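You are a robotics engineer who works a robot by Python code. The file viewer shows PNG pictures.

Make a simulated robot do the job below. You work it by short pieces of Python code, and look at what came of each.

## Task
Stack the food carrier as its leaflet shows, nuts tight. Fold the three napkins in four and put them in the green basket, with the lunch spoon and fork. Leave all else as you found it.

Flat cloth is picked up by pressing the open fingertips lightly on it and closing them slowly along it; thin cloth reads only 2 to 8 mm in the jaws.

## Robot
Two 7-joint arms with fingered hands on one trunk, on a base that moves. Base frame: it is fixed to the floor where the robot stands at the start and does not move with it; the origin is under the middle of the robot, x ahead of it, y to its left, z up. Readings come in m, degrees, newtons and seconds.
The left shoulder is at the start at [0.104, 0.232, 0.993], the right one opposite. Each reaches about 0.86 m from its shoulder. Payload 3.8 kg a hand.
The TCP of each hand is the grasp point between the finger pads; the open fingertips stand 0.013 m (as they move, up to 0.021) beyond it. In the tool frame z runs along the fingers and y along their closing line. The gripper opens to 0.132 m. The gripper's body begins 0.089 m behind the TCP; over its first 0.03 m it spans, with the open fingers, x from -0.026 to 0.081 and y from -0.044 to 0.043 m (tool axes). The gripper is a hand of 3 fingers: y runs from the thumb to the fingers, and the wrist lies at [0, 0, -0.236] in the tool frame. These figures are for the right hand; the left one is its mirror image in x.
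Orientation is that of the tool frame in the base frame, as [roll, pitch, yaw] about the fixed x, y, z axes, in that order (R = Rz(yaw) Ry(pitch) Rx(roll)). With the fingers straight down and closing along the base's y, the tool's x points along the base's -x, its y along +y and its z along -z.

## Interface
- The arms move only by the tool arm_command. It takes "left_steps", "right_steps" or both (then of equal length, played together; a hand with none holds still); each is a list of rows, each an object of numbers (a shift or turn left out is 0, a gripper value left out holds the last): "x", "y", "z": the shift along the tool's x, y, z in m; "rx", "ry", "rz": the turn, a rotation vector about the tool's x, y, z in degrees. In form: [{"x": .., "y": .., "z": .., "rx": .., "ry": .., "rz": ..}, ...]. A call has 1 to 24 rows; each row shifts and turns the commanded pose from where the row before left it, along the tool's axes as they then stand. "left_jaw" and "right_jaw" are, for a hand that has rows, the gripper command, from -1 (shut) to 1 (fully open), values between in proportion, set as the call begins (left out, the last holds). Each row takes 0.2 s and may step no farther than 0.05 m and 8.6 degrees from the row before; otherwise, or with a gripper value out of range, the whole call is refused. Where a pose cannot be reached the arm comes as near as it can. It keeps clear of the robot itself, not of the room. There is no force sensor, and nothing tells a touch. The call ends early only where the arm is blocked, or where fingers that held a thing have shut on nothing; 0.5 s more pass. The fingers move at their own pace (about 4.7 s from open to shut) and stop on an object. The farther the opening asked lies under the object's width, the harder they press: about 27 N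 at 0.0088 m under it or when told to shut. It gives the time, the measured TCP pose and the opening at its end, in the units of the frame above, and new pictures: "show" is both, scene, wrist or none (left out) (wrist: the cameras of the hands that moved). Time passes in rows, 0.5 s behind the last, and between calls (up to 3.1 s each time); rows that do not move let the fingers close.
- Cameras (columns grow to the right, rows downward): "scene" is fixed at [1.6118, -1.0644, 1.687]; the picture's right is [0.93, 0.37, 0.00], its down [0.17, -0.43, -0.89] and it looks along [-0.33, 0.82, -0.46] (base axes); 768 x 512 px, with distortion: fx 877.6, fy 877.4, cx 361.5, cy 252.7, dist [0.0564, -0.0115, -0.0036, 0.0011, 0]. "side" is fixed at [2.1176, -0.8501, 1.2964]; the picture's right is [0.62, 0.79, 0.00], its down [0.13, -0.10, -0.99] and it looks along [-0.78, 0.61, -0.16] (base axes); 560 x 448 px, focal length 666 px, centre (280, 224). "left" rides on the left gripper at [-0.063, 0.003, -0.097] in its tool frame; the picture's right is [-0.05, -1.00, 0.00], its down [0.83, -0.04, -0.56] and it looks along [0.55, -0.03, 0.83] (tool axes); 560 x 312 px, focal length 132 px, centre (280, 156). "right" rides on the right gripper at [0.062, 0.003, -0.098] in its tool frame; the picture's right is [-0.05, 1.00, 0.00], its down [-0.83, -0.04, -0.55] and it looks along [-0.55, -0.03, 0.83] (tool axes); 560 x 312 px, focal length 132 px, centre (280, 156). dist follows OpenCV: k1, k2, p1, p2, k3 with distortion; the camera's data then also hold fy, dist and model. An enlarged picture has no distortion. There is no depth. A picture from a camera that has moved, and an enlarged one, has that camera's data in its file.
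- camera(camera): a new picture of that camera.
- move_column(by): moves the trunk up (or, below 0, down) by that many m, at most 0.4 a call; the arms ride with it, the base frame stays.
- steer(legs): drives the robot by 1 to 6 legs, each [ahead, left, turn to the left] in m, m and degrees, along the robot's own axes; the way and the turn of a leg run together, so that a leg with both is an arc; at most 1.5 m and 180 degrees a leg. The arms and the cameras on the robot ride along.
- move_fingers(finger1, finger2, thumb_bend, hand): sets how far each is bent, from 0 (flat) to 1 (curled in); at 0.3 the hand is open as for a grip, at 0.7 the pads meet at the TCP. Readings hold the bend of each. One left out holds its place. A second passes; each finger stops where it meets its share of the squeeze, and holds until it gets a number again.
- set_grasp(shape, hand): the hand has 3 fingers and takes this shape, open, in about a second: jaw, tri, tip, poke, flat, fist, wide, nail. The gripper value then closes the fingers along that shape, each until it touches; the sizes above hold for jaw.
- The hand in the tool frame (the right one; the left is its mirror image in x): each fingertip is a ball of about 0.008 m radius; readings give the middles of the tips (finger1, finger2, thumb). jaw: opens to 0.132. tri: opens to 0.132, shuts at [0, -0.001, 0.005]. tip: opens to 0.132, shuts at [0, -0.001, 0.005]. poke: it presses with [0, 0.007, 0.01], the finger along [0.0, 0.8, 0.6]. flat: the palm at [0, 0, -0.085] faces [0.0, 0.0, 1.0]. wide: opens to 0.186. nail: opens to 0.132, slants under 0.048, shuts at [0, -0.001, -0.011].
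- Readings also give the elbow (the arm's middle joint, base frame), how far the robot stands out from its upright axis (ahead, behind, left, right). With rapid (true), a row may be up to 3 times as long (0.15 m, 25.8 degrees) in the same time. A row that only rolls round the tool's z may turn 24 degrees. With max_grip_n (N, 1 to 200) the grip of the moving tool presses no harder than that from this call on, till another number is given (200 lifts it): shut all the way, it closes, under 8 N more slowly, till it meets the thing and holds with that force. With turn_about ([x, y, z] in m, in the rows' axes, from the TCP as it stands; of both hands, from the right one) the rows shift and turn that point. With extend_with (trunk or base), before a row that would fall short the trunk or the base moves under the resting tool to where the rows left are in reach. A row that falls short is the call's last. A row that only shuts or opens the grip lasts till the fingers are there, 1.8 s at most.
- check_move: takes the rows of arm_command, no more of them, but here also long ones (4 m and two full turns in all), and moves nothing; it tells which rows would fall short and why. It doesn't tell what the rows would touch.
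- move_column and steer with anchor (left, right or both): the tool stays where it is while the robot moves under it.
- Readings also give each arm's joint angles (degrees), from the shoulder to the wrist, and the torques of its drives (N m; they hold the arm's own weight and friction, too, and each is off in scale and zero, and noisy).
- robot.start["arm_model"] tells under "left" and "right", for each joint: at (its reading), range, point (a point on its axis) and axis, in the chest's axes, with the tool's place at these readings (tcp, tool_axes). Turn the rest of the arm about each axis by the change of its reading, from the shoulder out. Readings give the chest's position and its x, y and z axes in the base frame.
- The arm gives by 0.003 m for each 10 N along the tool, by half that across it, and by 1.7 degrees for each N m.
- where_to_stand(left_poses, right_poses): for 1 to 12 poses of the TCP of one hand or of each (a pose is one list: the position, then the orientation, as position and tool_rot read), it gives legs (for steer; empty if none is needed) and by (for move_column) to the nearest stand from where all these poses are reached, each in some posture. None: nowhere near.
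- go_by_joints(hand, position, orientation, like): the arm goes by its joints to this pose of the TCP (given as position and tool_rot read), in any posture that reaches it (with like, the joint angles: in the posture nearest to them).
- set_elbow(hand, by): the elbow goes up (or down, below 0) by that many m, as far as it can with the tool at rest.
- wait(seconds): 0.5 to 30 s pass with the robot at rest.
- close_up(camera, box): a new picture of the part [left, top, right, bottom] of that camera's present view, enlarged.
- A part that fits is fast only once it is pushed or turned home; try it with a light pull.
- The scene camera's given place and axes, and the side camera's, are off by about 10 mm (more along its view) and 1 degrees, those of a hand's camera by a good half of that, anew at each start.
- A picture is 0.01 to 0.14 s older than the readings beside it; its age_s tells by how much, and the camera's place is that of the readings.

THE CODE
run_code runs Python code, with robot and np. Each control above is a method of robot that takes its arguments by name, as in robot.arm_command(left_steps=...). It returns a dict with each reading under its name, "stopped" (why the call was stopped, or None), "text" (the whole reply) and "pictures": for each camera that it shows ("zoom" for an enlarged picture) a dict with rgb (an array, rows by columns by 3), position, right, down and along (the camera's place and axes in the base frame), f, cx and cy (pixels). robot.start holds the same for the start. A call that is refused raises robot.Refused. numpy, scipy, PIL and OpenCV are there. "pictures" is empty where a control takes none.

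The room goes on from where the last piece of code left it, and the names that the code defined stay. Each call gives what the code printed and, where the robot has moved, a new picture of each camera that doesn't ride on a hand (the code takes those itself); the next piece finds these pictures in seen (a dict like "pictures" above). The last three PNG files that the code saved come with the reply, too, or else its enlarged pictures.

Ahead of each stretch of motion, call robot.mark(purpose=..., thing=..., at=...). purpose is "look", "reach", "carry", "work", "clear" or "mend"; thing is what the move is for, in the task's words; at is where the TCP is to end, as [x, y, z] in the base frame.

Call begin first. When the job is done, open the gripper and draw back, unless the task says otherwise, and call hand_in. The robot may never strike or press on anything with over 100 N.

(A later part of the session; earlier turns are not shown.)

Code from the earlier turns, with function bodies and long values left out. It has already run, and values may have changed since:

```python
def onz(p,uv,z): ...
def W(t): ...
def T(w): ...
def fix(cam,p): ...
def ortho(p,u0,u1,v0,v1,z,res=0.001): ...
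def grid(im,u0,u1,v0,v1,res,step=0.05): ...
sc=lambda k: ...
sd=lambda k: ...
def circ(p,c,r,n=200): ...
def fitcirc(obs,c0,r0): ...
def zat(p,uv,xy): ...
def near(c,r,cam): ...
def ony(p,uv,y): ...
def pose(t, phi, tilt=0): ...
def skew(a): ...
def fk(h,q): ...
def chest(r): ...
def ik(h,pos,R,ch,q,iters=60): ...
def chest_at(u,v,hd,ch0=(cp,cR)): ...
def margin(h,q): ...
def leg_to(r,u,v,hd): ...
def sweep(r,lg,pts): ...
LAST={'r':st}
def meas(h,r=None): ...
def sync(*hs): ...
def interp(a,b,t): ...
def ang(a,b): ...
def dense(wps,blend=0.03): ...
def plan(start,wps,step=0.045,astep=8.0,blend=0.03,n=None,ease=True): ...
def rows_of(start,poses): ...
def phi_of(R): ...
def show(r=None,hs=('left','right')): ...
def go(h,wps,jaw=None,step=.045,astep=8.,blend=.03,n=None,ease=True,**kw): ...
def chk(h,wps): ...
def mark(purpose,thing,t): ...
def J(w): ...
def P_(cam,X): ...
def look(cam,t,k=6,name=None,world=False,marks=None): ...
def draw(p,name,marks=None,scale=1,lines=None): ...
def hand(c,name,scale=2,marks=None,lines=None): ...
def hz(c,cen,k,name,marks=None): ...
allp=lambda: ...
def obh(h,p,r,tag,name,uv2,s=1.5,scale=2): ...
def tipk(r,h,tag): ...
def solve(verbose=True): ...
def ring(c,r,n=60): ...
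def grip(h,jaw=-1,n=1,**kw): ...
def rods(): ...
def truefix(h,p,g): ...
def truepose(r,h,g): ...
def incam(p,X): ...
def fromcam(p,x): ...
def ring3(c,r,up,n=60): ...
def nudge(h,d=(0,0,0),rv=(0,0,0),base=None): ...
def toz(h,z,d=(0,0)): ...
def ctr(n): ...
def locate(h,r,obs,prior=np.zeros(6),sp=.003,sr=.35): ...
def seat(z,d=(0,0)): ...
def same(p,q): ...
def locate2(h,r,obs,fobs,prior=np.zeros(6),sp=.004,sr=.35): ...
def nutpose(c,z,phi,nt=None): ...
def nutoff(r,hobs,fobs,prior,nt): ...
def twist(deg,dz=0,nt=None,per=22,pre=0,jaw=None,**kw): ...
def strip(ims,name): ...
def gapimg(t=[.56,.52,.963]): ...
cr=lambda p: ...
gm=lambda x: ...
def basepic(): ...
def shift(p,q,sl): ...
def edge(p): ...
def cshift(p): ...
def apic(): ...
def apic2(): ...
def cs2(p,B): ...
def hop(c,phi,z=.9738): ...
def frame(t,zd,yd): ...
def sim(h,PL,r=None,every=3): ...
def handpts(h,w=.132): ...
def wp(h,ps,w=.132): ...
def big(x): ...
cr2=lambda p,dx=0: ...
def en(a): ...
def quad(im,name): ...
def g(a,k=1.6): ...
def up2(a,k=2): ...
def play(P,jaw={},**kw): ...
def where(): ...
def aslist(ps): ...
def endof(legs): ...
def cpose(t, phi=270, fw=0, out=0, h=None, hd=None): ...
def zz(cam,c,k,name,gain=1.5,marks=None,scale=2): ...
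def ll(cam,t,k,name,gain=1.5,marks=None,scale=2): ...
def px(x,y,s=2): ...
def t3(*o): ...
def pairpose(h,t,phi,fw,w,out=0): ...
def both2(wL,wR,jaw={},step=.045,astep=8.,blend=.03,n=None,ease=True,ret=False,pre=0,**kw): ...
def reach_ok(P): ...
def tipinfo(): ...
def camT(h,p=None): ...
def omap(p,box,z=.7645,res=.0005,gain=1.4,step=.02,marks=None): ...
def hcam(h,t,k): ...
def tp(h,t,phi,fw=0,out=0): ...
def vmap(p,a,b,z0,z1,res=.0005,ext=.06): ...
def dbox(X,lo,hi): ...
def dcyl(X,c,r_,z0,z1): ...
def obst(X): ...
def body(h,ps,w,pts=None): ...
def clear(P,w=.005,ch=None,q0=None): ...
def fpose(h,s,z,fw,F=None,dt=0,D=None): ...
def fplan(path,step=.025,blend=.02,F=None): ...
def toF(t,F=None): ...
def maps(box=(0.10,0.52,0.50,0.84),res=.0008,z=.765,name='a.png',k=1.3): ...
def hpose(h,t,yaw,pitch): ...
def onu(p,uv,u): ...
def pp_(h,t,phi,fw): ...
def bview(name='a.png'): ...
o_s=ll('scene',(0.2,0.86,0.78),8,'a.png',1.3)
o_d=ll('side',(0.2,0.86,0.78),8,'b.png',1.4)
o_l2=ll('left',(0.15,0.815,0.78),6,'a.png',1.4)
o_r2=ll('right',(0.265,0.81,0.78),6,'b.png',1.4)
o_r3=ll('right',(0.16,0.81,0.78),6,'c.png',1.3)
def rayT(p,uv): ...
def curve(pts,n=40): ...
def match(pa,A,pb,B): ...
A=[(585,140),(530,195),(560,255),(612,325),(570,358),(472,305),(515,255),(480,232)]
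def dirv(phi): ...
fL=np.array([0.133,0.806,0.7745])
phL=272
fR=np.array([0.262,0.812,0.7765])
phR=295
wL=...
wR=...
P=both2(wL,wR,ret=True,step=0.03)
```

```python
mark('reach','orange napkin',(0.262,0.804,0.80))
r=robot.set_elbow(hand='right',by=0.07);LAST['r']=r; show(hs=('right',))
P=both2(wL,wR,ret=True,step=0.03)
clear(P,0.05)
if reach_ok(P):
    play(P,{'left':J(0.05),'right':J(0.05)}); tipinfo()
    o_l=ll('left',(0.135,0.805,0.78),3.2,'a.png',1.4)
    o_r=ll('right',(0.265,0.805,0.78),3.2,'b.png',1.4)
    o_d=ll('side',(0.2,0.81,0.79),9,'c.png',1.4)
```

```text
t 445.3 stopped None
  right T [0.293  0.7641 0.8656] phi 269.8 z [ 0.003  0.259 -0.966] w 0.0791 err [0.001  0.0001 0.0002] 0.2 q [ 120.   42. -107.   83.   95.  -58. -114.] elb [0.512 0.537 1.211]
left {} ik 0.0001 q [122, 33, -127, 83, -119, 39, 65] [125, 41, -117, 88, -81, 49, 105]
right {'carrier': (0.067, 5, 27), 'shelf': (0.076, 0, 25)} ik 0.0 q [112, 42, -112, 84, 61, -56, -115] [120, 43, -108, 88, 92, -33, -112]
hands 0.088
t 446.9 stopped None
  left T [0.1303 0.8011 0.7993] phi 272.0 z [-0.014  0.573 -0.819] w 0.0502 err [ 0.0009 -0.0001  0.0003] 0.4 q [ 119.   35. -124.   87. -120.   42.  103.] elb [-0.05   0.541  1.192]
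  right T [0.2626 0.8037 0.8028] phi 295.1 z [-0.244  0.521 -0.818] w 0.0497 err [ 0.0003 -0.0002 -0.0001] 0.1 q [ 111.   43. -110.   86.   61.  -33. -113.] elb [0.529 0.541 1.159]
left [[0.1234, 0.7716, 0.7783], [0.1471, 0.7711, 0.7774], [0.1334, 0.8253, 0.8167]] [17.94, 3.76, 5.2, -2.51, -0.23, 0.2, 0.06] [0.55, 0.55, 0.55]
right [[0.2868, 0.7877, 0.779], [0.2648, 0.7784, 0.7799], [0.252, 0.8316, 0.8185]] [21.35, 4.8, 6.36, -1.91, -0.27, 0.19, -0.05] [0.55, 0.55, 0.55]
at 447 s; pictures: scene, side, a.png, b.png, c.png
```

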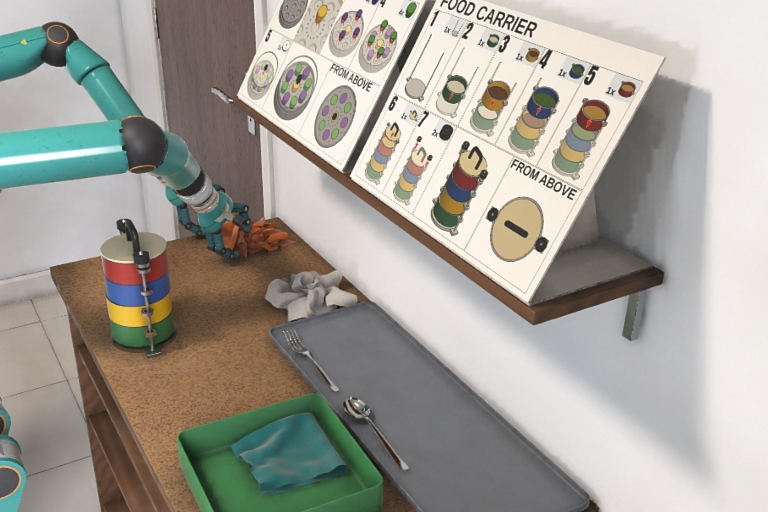

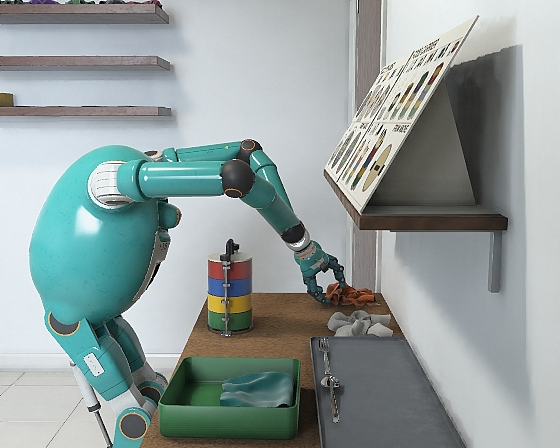

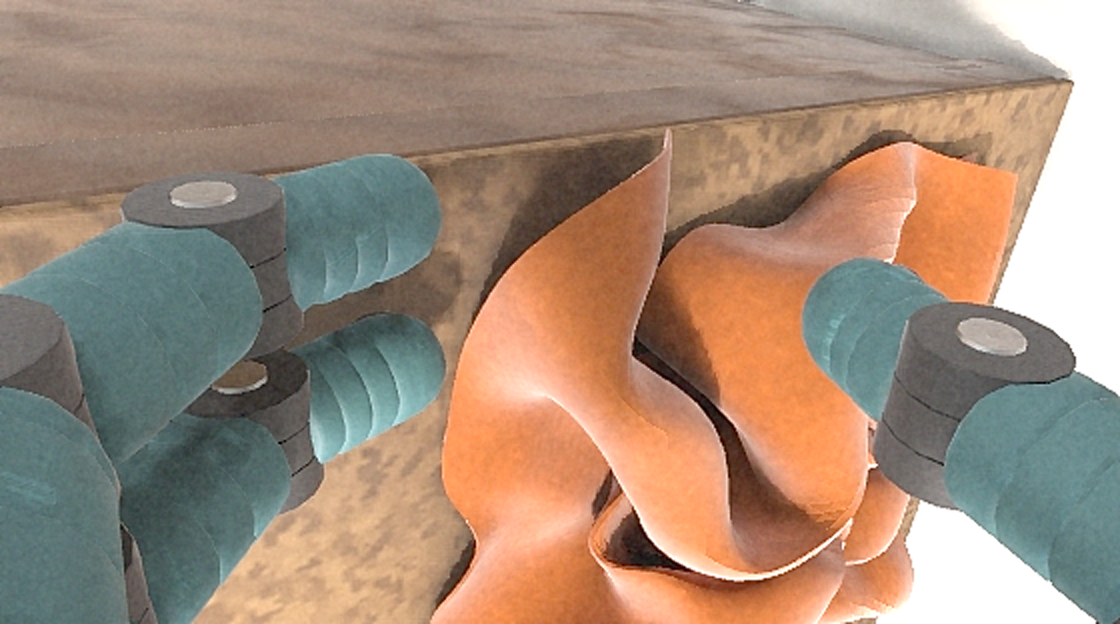

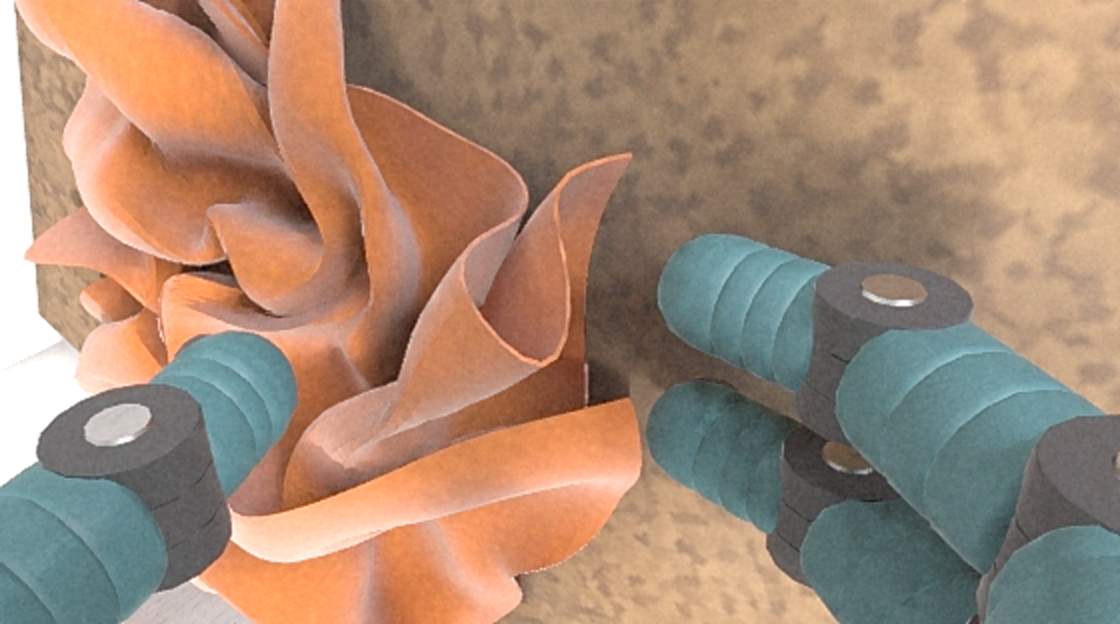

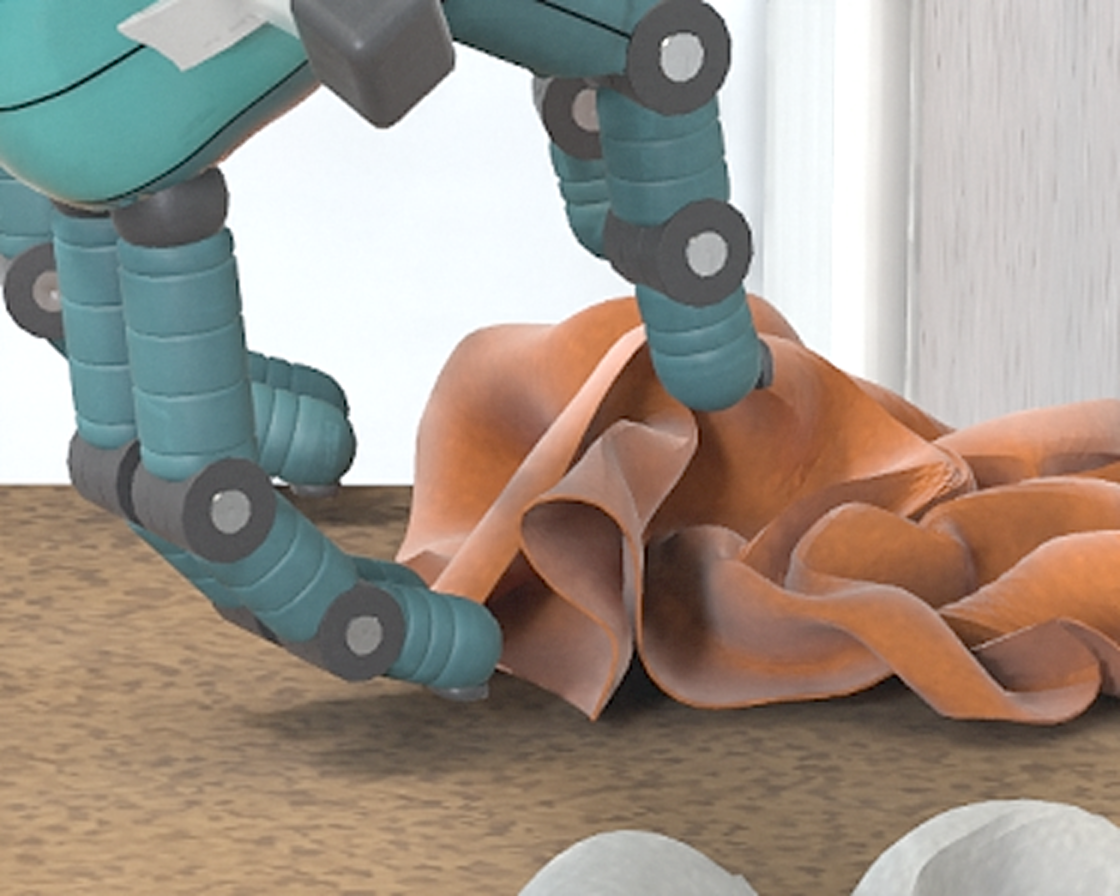

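```python
print('corner',t3((o_l2,px(682,5)),(o_l,px(668,130))))
A=[(655,25),(560,65),(470,112),(425,155),(385,250),(360,350),(345,430),(378,530)]
match(o_l2,A,o_l,[(668,130),(662,155),(600,198),(540,240),(500,278),(470,330),(452,390),(442,450),(445,490),(470,525),(478,545),(440,610)])
print('back')
match(o_l2,[(650,110),(570,255),(630,330)],o_l,[(668,130),(668,200),(658,270),(635,330),(635,360),(690,398),(720,440)])
print('lobe')
match(o_l2,[(630,280),(680,180),(740,150)],o_l,[(640,340),(650,290),(665,250),(700,226),(760,226),(810,195)])
print('ridge',t3((o_l2,px(480,340)),(o_l,px(545,395))))
print('notch',t3((o_l2,px(378,530)),(o_l,px(478,545)),(o_s,px(290,660))))
```

```text
[0.1126 0.8307 0.7704] [0.0009, 0.0009]
corner [0.1126 0.8307 0.7704]
(655, 25) [([0.1144, 0.825, 0.7754], -0.0002, [657, 158])]
(560, 65) [([0.1178, 0.8118, 0.7787], -0.0002, [600, 198])]
(470, 112) [([0.1233, 0.801, 0.7784], -0.0, [536, 243])]
(425, 155) [([0.1295, 0.7966, 0.7753], -0.0, [499, 279])]
(385, 250) [([0.1449, 0.794, 0.7683], -0.0002, [464, 348])]
(360, 350) [([0.1608, 0.7918, 0.7654], -0.0001, [446, 421])]
(345, 430) [([0.1708, 0.7889, 0.7698], -0.0001, [444, 484])]
(378, 530) [([0.1862, 0.7936, 0.7727], -0.0003, [477, 546])]
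back
(650, 110) [([0.1229, 0.8232, 0.7811], -0.0, [664, 224])]
(570, 255) [([0.1359, 0.81, 0.7932], -0.0, [635, 348])]
(630, 330) [([0.1421, 0.8152, 0.8015], -0.0001, [691, 400])]
lobe
(630, 280) [([0.1489, 0.827, 0.7739], 0.0001, [640, 340])]
(680, 180) [([0.1377, 0.8355, 0.7672], 0.0001, [660, 262])]
(740, 150) [([0.1358, 0.8463, 0.7622], 0.0001, [689, 233])]
[0.1564 0.8072 0.7726] [0.0007, 0.0007]
ridge [0.1564 0.8072 0.7726]
[0.1883 0.7933 0.7689] [0.0014, 0.0025, 0.0038]
notch [0.1883 0.7933 0.7689]
at 447 s; pictures: none, as the robot has not moved
```

```python
wL=[pairpose('left',(0.128,0.787,0.775),270,20,0.05)]
wR=[pairpose('right',(0.273,0.795,0.778),294,31,0.05),pairpose('right',(0.267,0.806,0.777),293,28,0.05)]
P=both2(wL,wR,ret=True,step=0.012,blend=0.005)
print(len(P['left'])); clear(P,0.05)
if reach_ok(P):
    play(P); tipinfo()
    o_l=ll('left',(0.13,0.815,0.78),3.2,'a.png',1.4)
    o_r=ll('right',(0.26,0.82,0.78),3.2,'b.png',1.4)
    o_d=ll('side',(0.2,0.81,0.79),9,'c.png',1.4)
```

```text
4
left {} ik 0.0001 q [115, 32, -124, 66, -113, 39, 59] [120, 35, -118, 84, -82, 44, 96]
right {'carrier': (0.071, 0, 28)} ik 0.0 q [111, 35, -112, 70, 66, -37, -134] [112, 41, -110, 84, 86, -33, -116]
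hands 0.08
t 448.2 stopped None
  left T [0.1246 0.8222 0.789 ] phi 269.8 z [ 0.003  0.339 -0.941] w 0.0502 err [ 0.0006 -0.0001 -0.0005] 0.3 q [ 114.   32. -116.   65.  -83.   45.   58.] elb [-0.043  0.544  1.161]
  right T [0.2536 0.8293 0.7977] phi 293.0 z [-0.189  0.43  -0.883] w 0.0497 err [ 0.0001 -0.0004  0.0004] 0.4 q [ 111.   35. -110.   70.   86.  -36. -135.] elb [0.487 0.548 1.152]
left [[0.1168, 0.788, 0.7749], [0.1405, 0.7865, 0.7742], [0.1289, 0.8495, 0.7979]] [20.57, 4.36, 5.12, -2.86, -0.17, 0.05, 0.15] [0.55, 0.55, 0.55]
right [[0.2782, 0.81, 0.7771], [0.2559, 0.8015, 0.7779], [0.2433, 0.8593, 0.8095]] [22.99, 5.23, 4.92, -2.67, -0.18, 0.39, -0.06] [0.55, 0.55, 0.55]
at 448 s; pictures: scene, side, a.png, b.png, c.png
```

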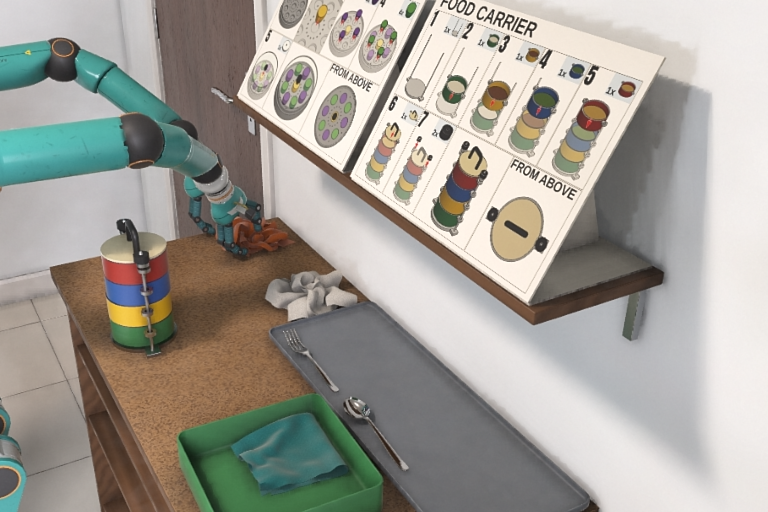

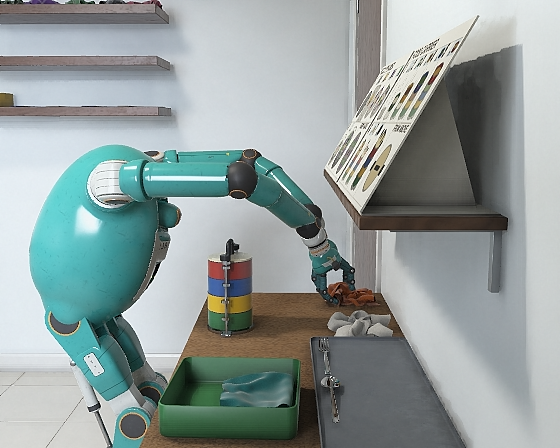

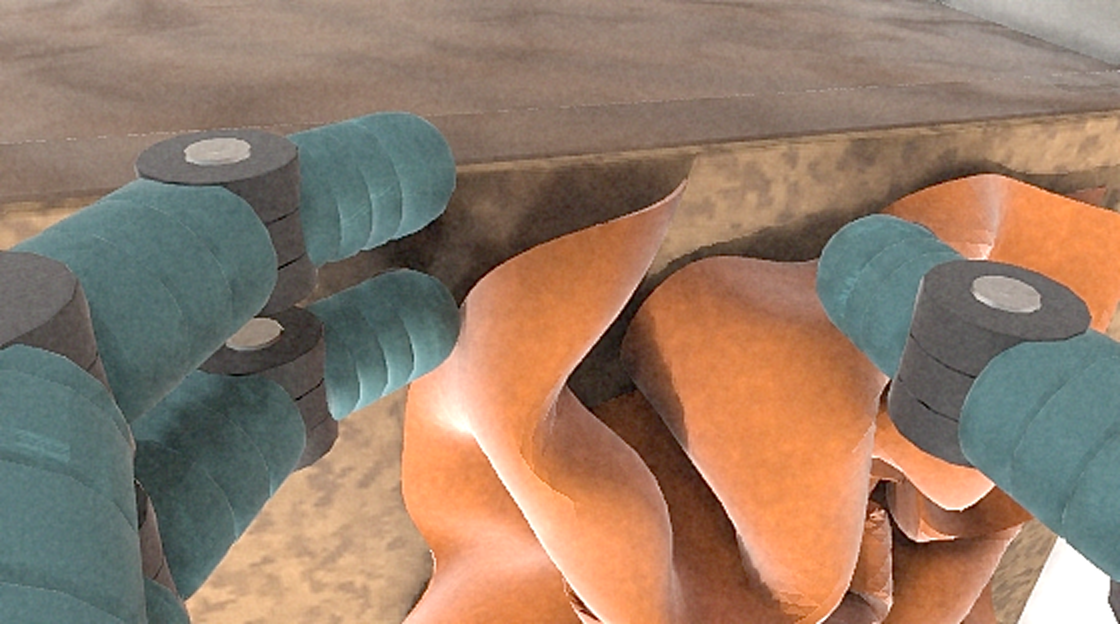

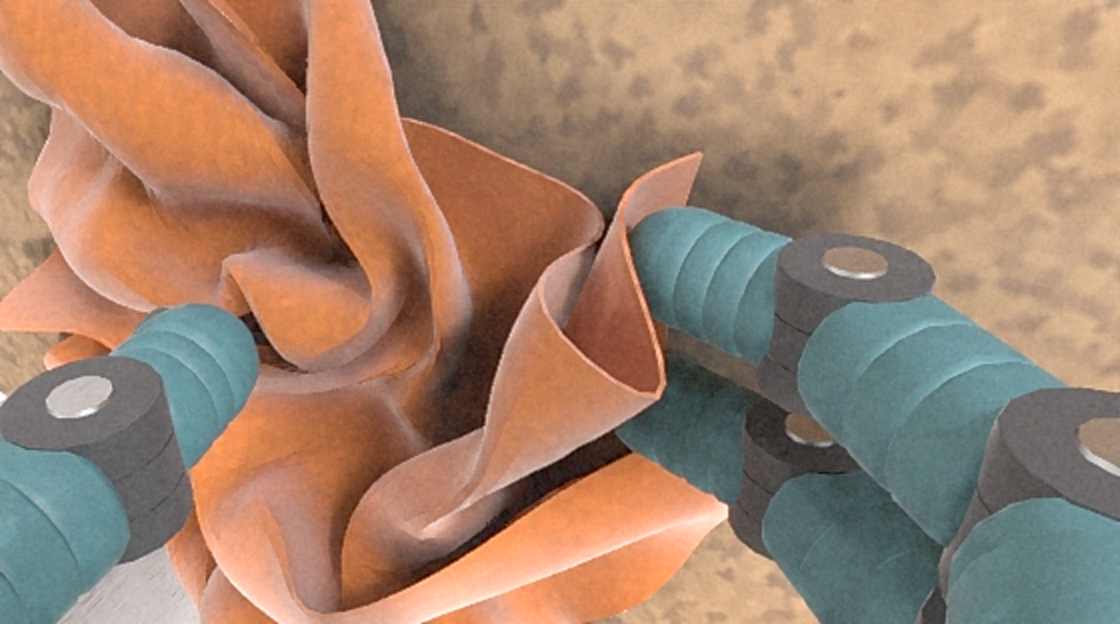

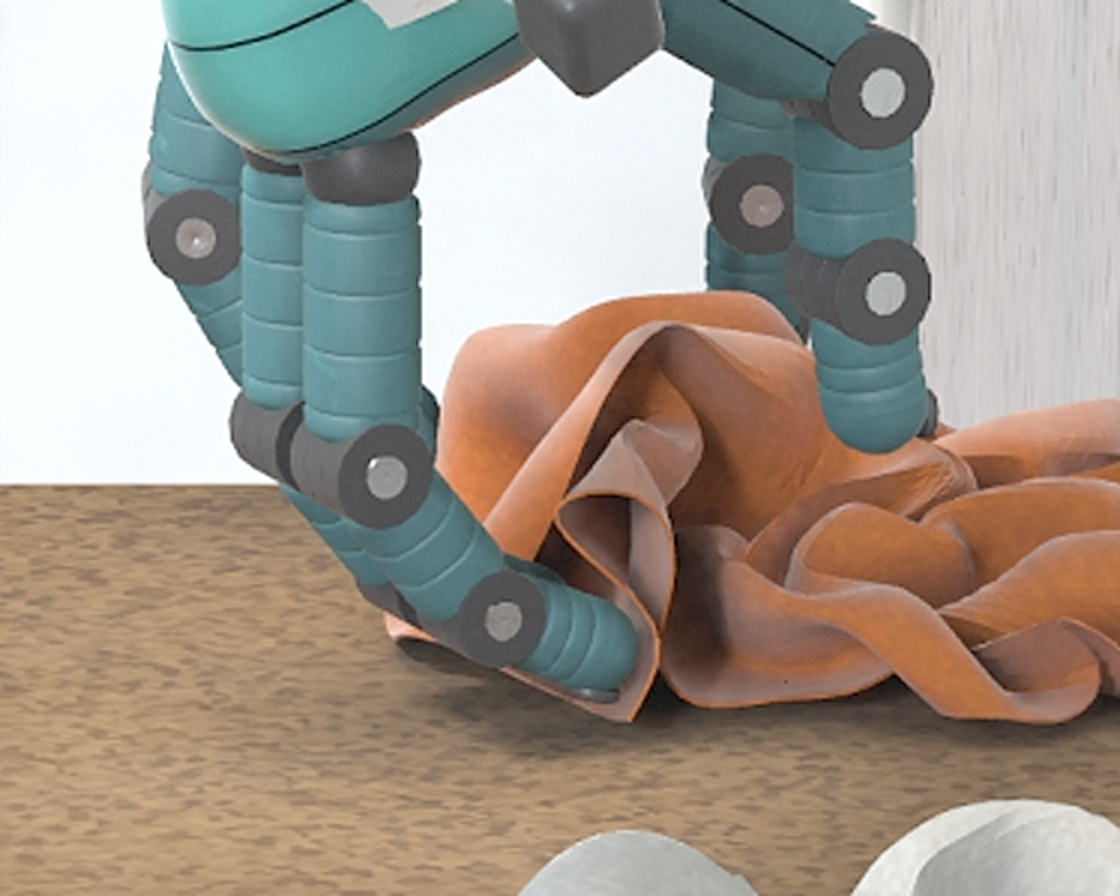

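```python
for z in (0.768,0.785): print(z,[T(onz(o_l,px(*a),z)).round(3).tolist() for a in [(686,180),(620,305),(560,390),(500,265),(622,345),(700,258)]])
wL=[pairpose('left',(0.134,0.802,0.774),266,15,0.0)]
wR=[pairpose('right',(0.266,0.811,0.776),290,22,0.0)]
P=both2(wL,wR,ret=True,n=9,ease=False)
print(len(P['left']))
for h in P: print(h,T(P[h][-1][0]))
if reach_ok(P):
    mark('reach','orange napkin',(0.262,0.82,0.78))
    play(P,{'left':-1,'right':-1}); tipinfo()
    o_l=ll('left',(0.135,0.81,0.78),3.2,'a.png',1.4)
    o_r=ll('right',(0.26,0.82,0.78),3.2,'b.png',1.4)
    o_d=ll('side',(0.2,0.81,0.79),9,'c.png',1.4)
```

```text
0.768 [[0.117, 0.839, 0.768], [0.138, 0.829, 0.768], [0.154, 0.819, 0.768], [0.128, 0.809, 0.768], [0.146, 0.83, 0.768], [0.131, 0.843, 0.768]]
0.785 [[0.109, 0.831, 0.785], [0.127, 0.822, 0.785], [0.14, 0.814, 0.785], [0.118, 0.805, 0.785], [0.134, 0.823, 0.785], [0.121, 0.834, 0.785]]
9
left [0.1304 0.8144 0.7794]
right [0.2611 0.8152 0.784 ]
t 450.4 stopped None
  left T [0.1308 0.8146 0.7791] phi 266.1 z [ 0.018  0.26  -0.965] w 0.0008 err [ 0.0004  0.0002 -0.0003] 0.1 q [ 111.   31. -112.   60.  -78.   49.   48.] elb [-0.038  0.545  1.145]
  right T [0.2612 0.815  0.784 ] phi 290.1 z [-0.13   0.355 -0.926] w 0.0 err [ 0.0001 -0.0002 -0.    ] 0.2 q [ 110.   34. -109.   68.   91.  -42. -137.] elb [0.481 0.548 1.145]
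left [[0.1222, 0.8032, 0.7739], [0.146, 0.7997, 0.7734], [0.1358, 0.8179, 0.7791]] [19.64, 4.37, 5.1, -2.83, -0.09, -0.06, 0.12] [0.7, 0.7, 0.7]
right [[0.2763, 0.8182, 0.775], [0.2536, 0.8091, 0.7749], [0.2608, 0.8242, 0.7822]] [22.91, 5.07, 4.87, -2.92, -0.21, 0.26, -0.08] [0.71, 0.7, 0.7]
at 451 s; pictures: scene, side, a.png, b.png, c.png
```

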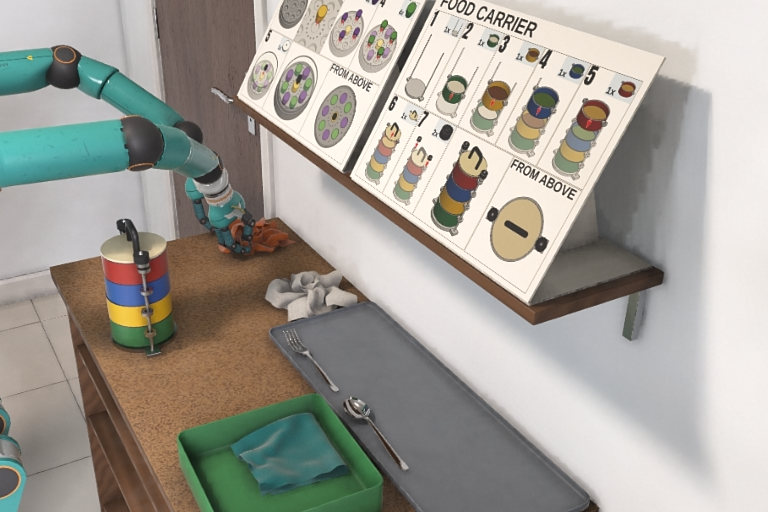

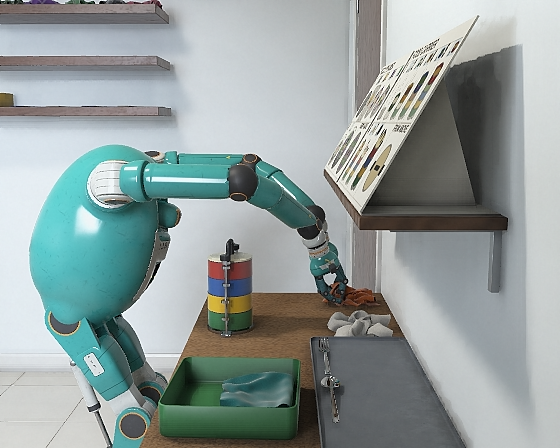

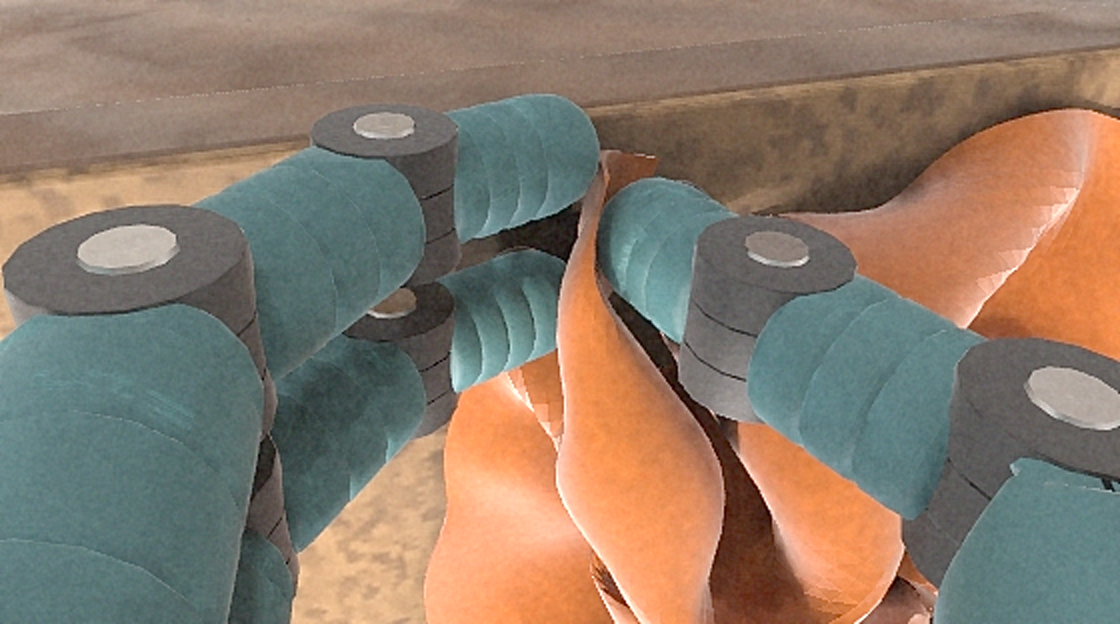

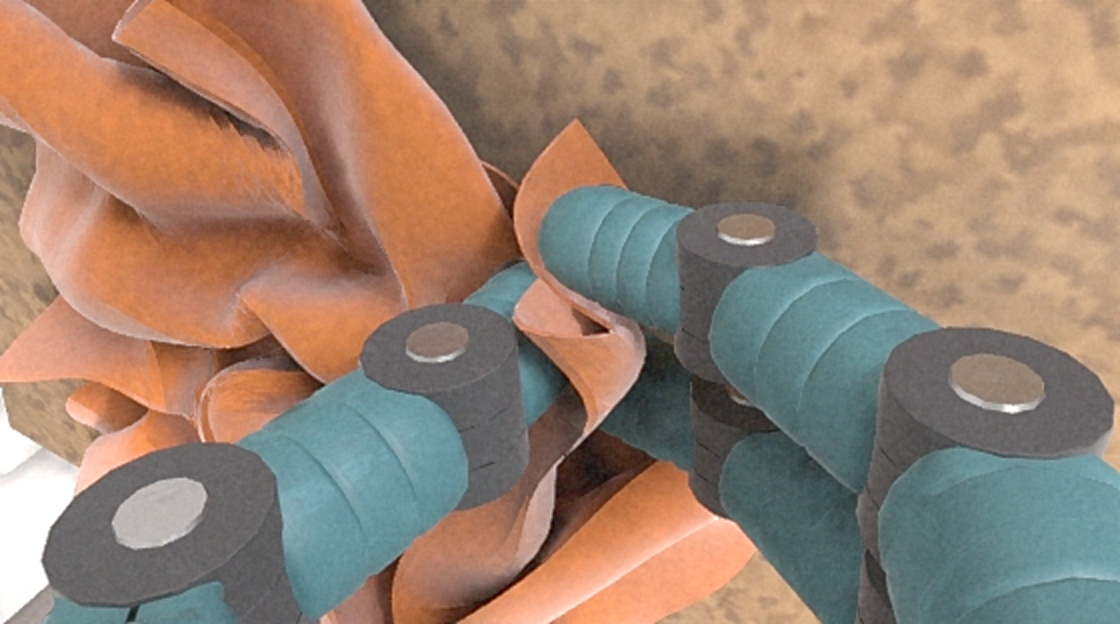

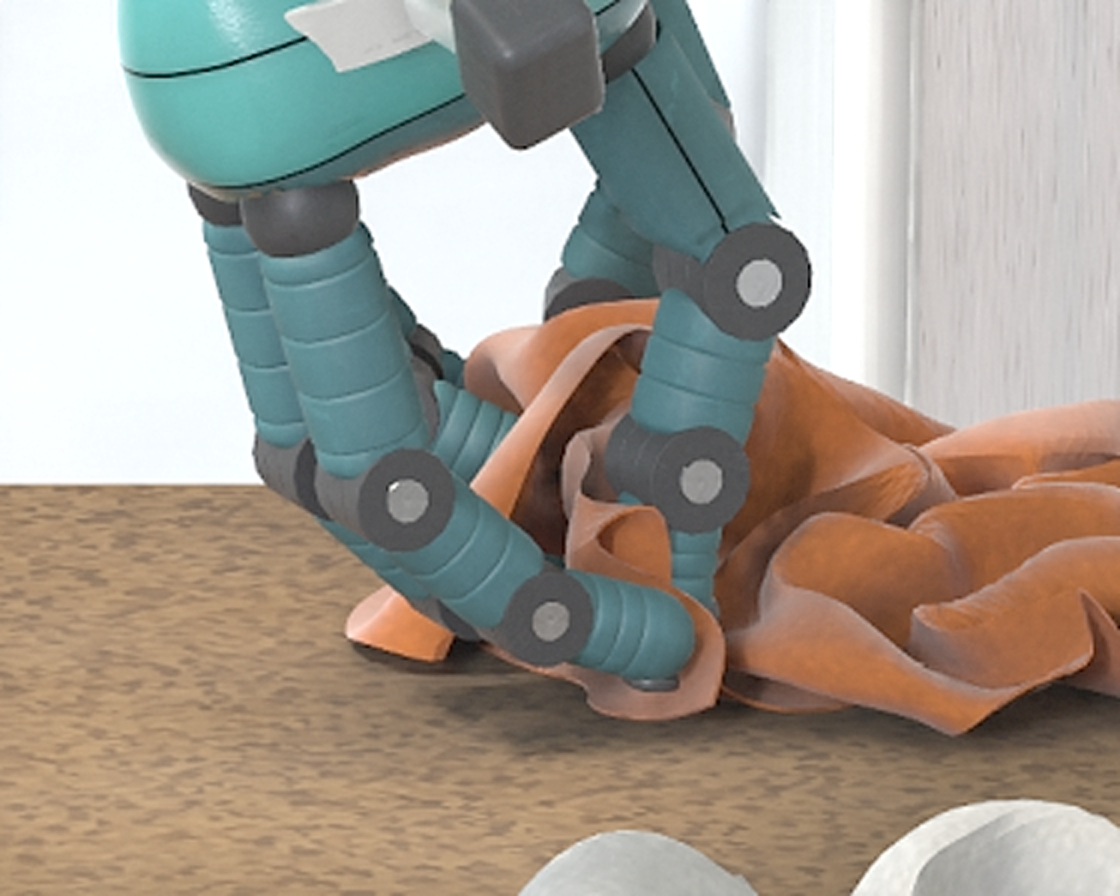

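```python
wL=[tp('left',(0.131,0.785,0.81),268,12),tp('left',(0.12,0.71,0.92),270,8)]
wR=[tp('right',(0.272,0.795,0.815),286,18),tp('right',(0.305,0.71,0.895),275,10)]
P=both2(wL,wR,ret=True,step=0.03)
print(len(P['left'])); clear(P)
if reach_ok(P):
    mark('work','orange napkin',(0.305,0.71,0.895))
    play(P)
    o_l=ll('left',(0.2,0.72,0.86),1.6,'a.png',1.3)
    o_r=ll('right',(0.25,0.72,0.85),1.6,'b.png',1.3)
    o_s=ll('scene',(0.2,0.76,0.85),4.5,'c.png',1.3,scale=1.5)
```

```text
7
left {} ik 0.0 q [112, 32, -113, 63, -77, 51, 49] [129, 48, -111, 90, -72, 61, 60]
right {'shelf': (0.078, 4, 25)} ik 0.0002 q [111, 35, -109, 70, 93, -59, -136] [125, 48, -109, 94, 101, -44, -117]
hands 0.077
t 453.2 stopped None
  left T [0.1167 0.7156 0.9187] phi 269.9 z [ 0.     0.141 -0.99 ] w 0.0 err [ 0.0007 -0.0004  0.0002] 0.1 q [ 130.   48. -112.   90.  -71.   61.   60.] elb [-0.1    0.51   1.266]
  right T [0.3029 0.7082 0.8955] phi 275.3 z [-0.018  0.173 -0.985] w 0.0 err [ 0.0009 -0.0008  0.0001] 0.3 q [ 126.   48. -110.   94.  102.  -59. -118.] elb [0.536 0.52  1.25 ]
at 453 s; pictures: scene, side, a.png, b.png, c.png
```

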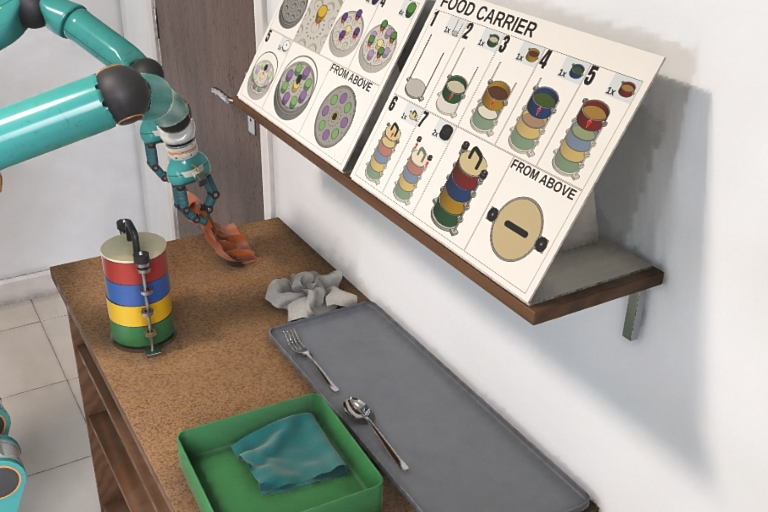

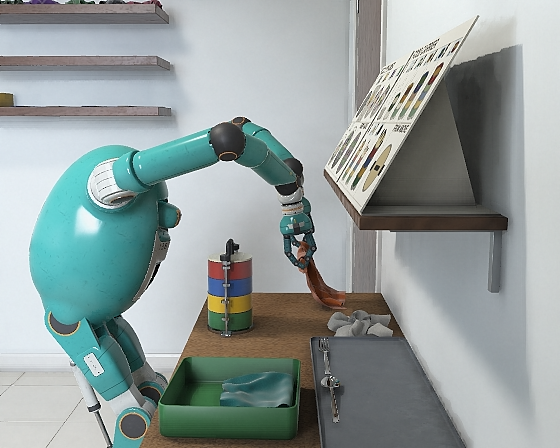

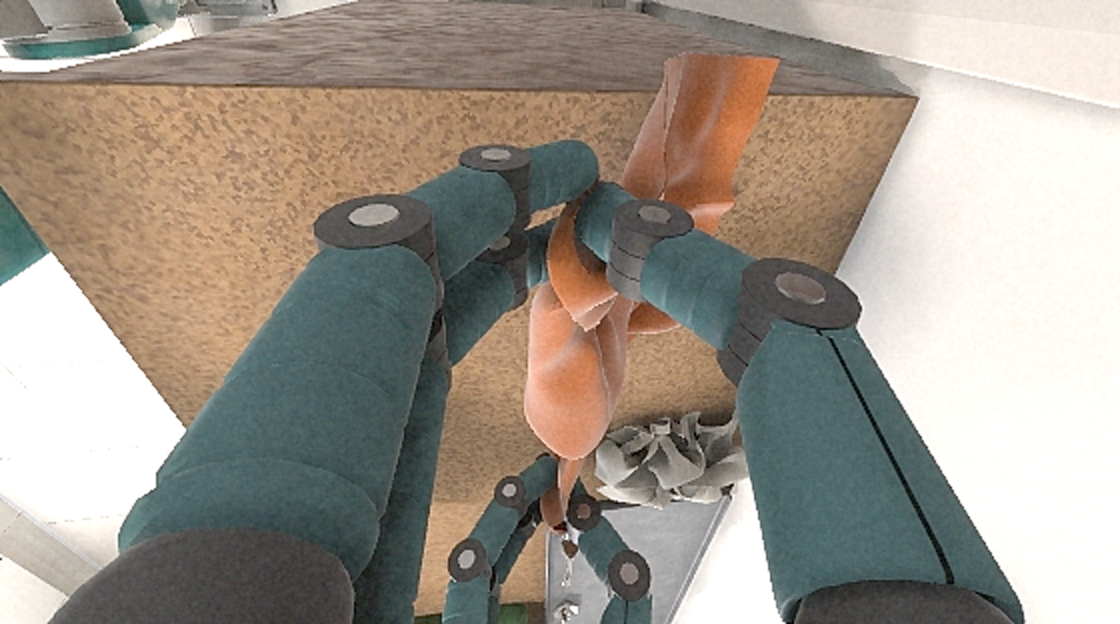

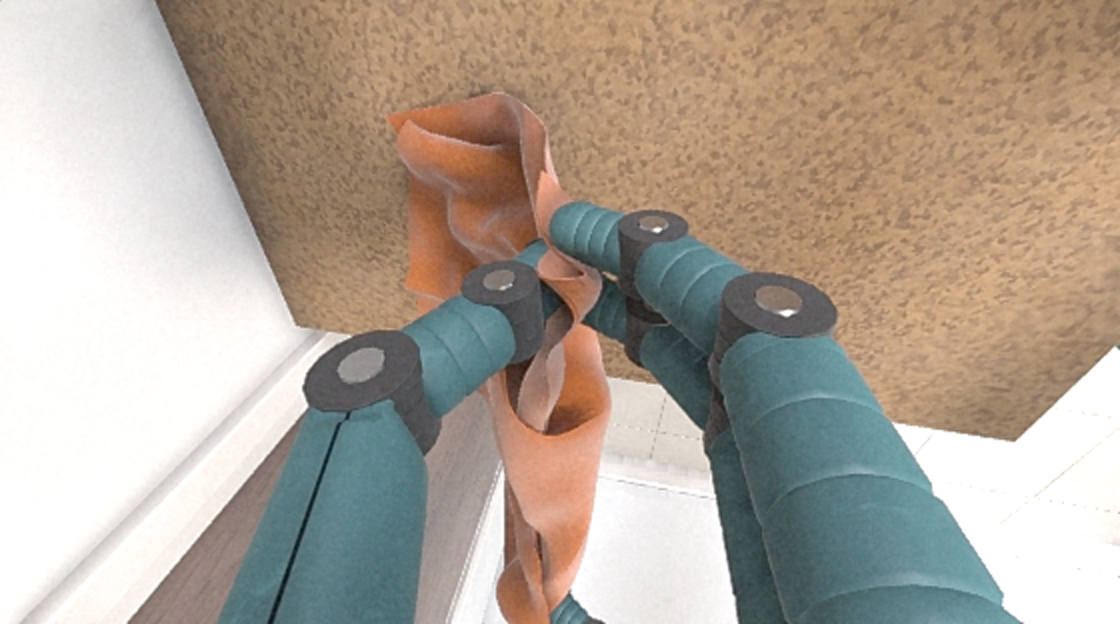

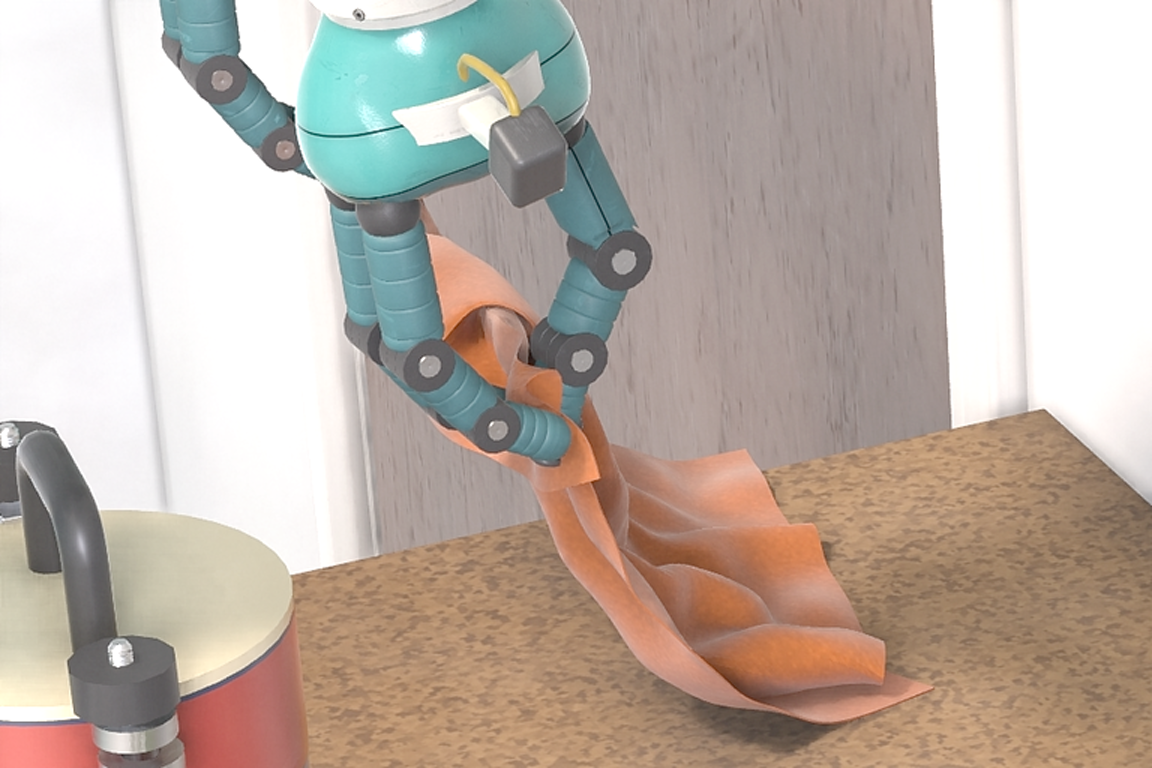

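```python
wL=[tp('left',(0.106,0.67,1.00),270,7),tp('left',(0.098,0.64,1.065),270,5)]
wR=[tp('right',(0.312,0.67,0.97),272,8),tp('right',(0.315,0.64,1.03),270,5)]
P=both2(wL,wR,ret=True,step=0.035)
print(len(P['left'])); clear(P)
if reach_ok(P):
    play(P)
    o_l=ll('left',(0.2,0.64,1.0),1.4,'a.png',1.3)
    o_r=ll('right',(0.25,0.64,0.97),1.4,'b.png',1.3)
    o_s=ll('scene',(0.2,0.64,0.92),3.2,'c.png',1.3,scale=1.5)
```

```text
6
left {} ik 0.0 q [131, 49, -112, 92, -70, 62, 59] [145, 60, -107, 99, -60, 77, 61]
right {} ik 0.0 q [128, 49, -110, 96, 103, -74, -117] [141, 58, -105, 103, 116, -60, -114]
hands 0.115
t 455.1 stopped None
  left T [0.0964 0.6458 1.0635] phi 270.0 z [ 0.     0.091 -0.996] w 0.0 err [ 0.0024 -0.0002  0.    ] 0.2 q [ 144.   60. -106.  100.  -60.   78.   60.] elb [-0.145  0.452  1.334]
  right T [0.311  0.6379 1.0321] phi 270.1 z [-0.007  0.089 -0.996] w 0.0 err [-0.001  -0.0011  0.0017] 0.4 q [ 140.   58. -103.  103.  116.  -75. -113.] elb [0.57  0.472 1.318]
at 456 s; pictures: scene, side, a.png, b.png, c.png
```

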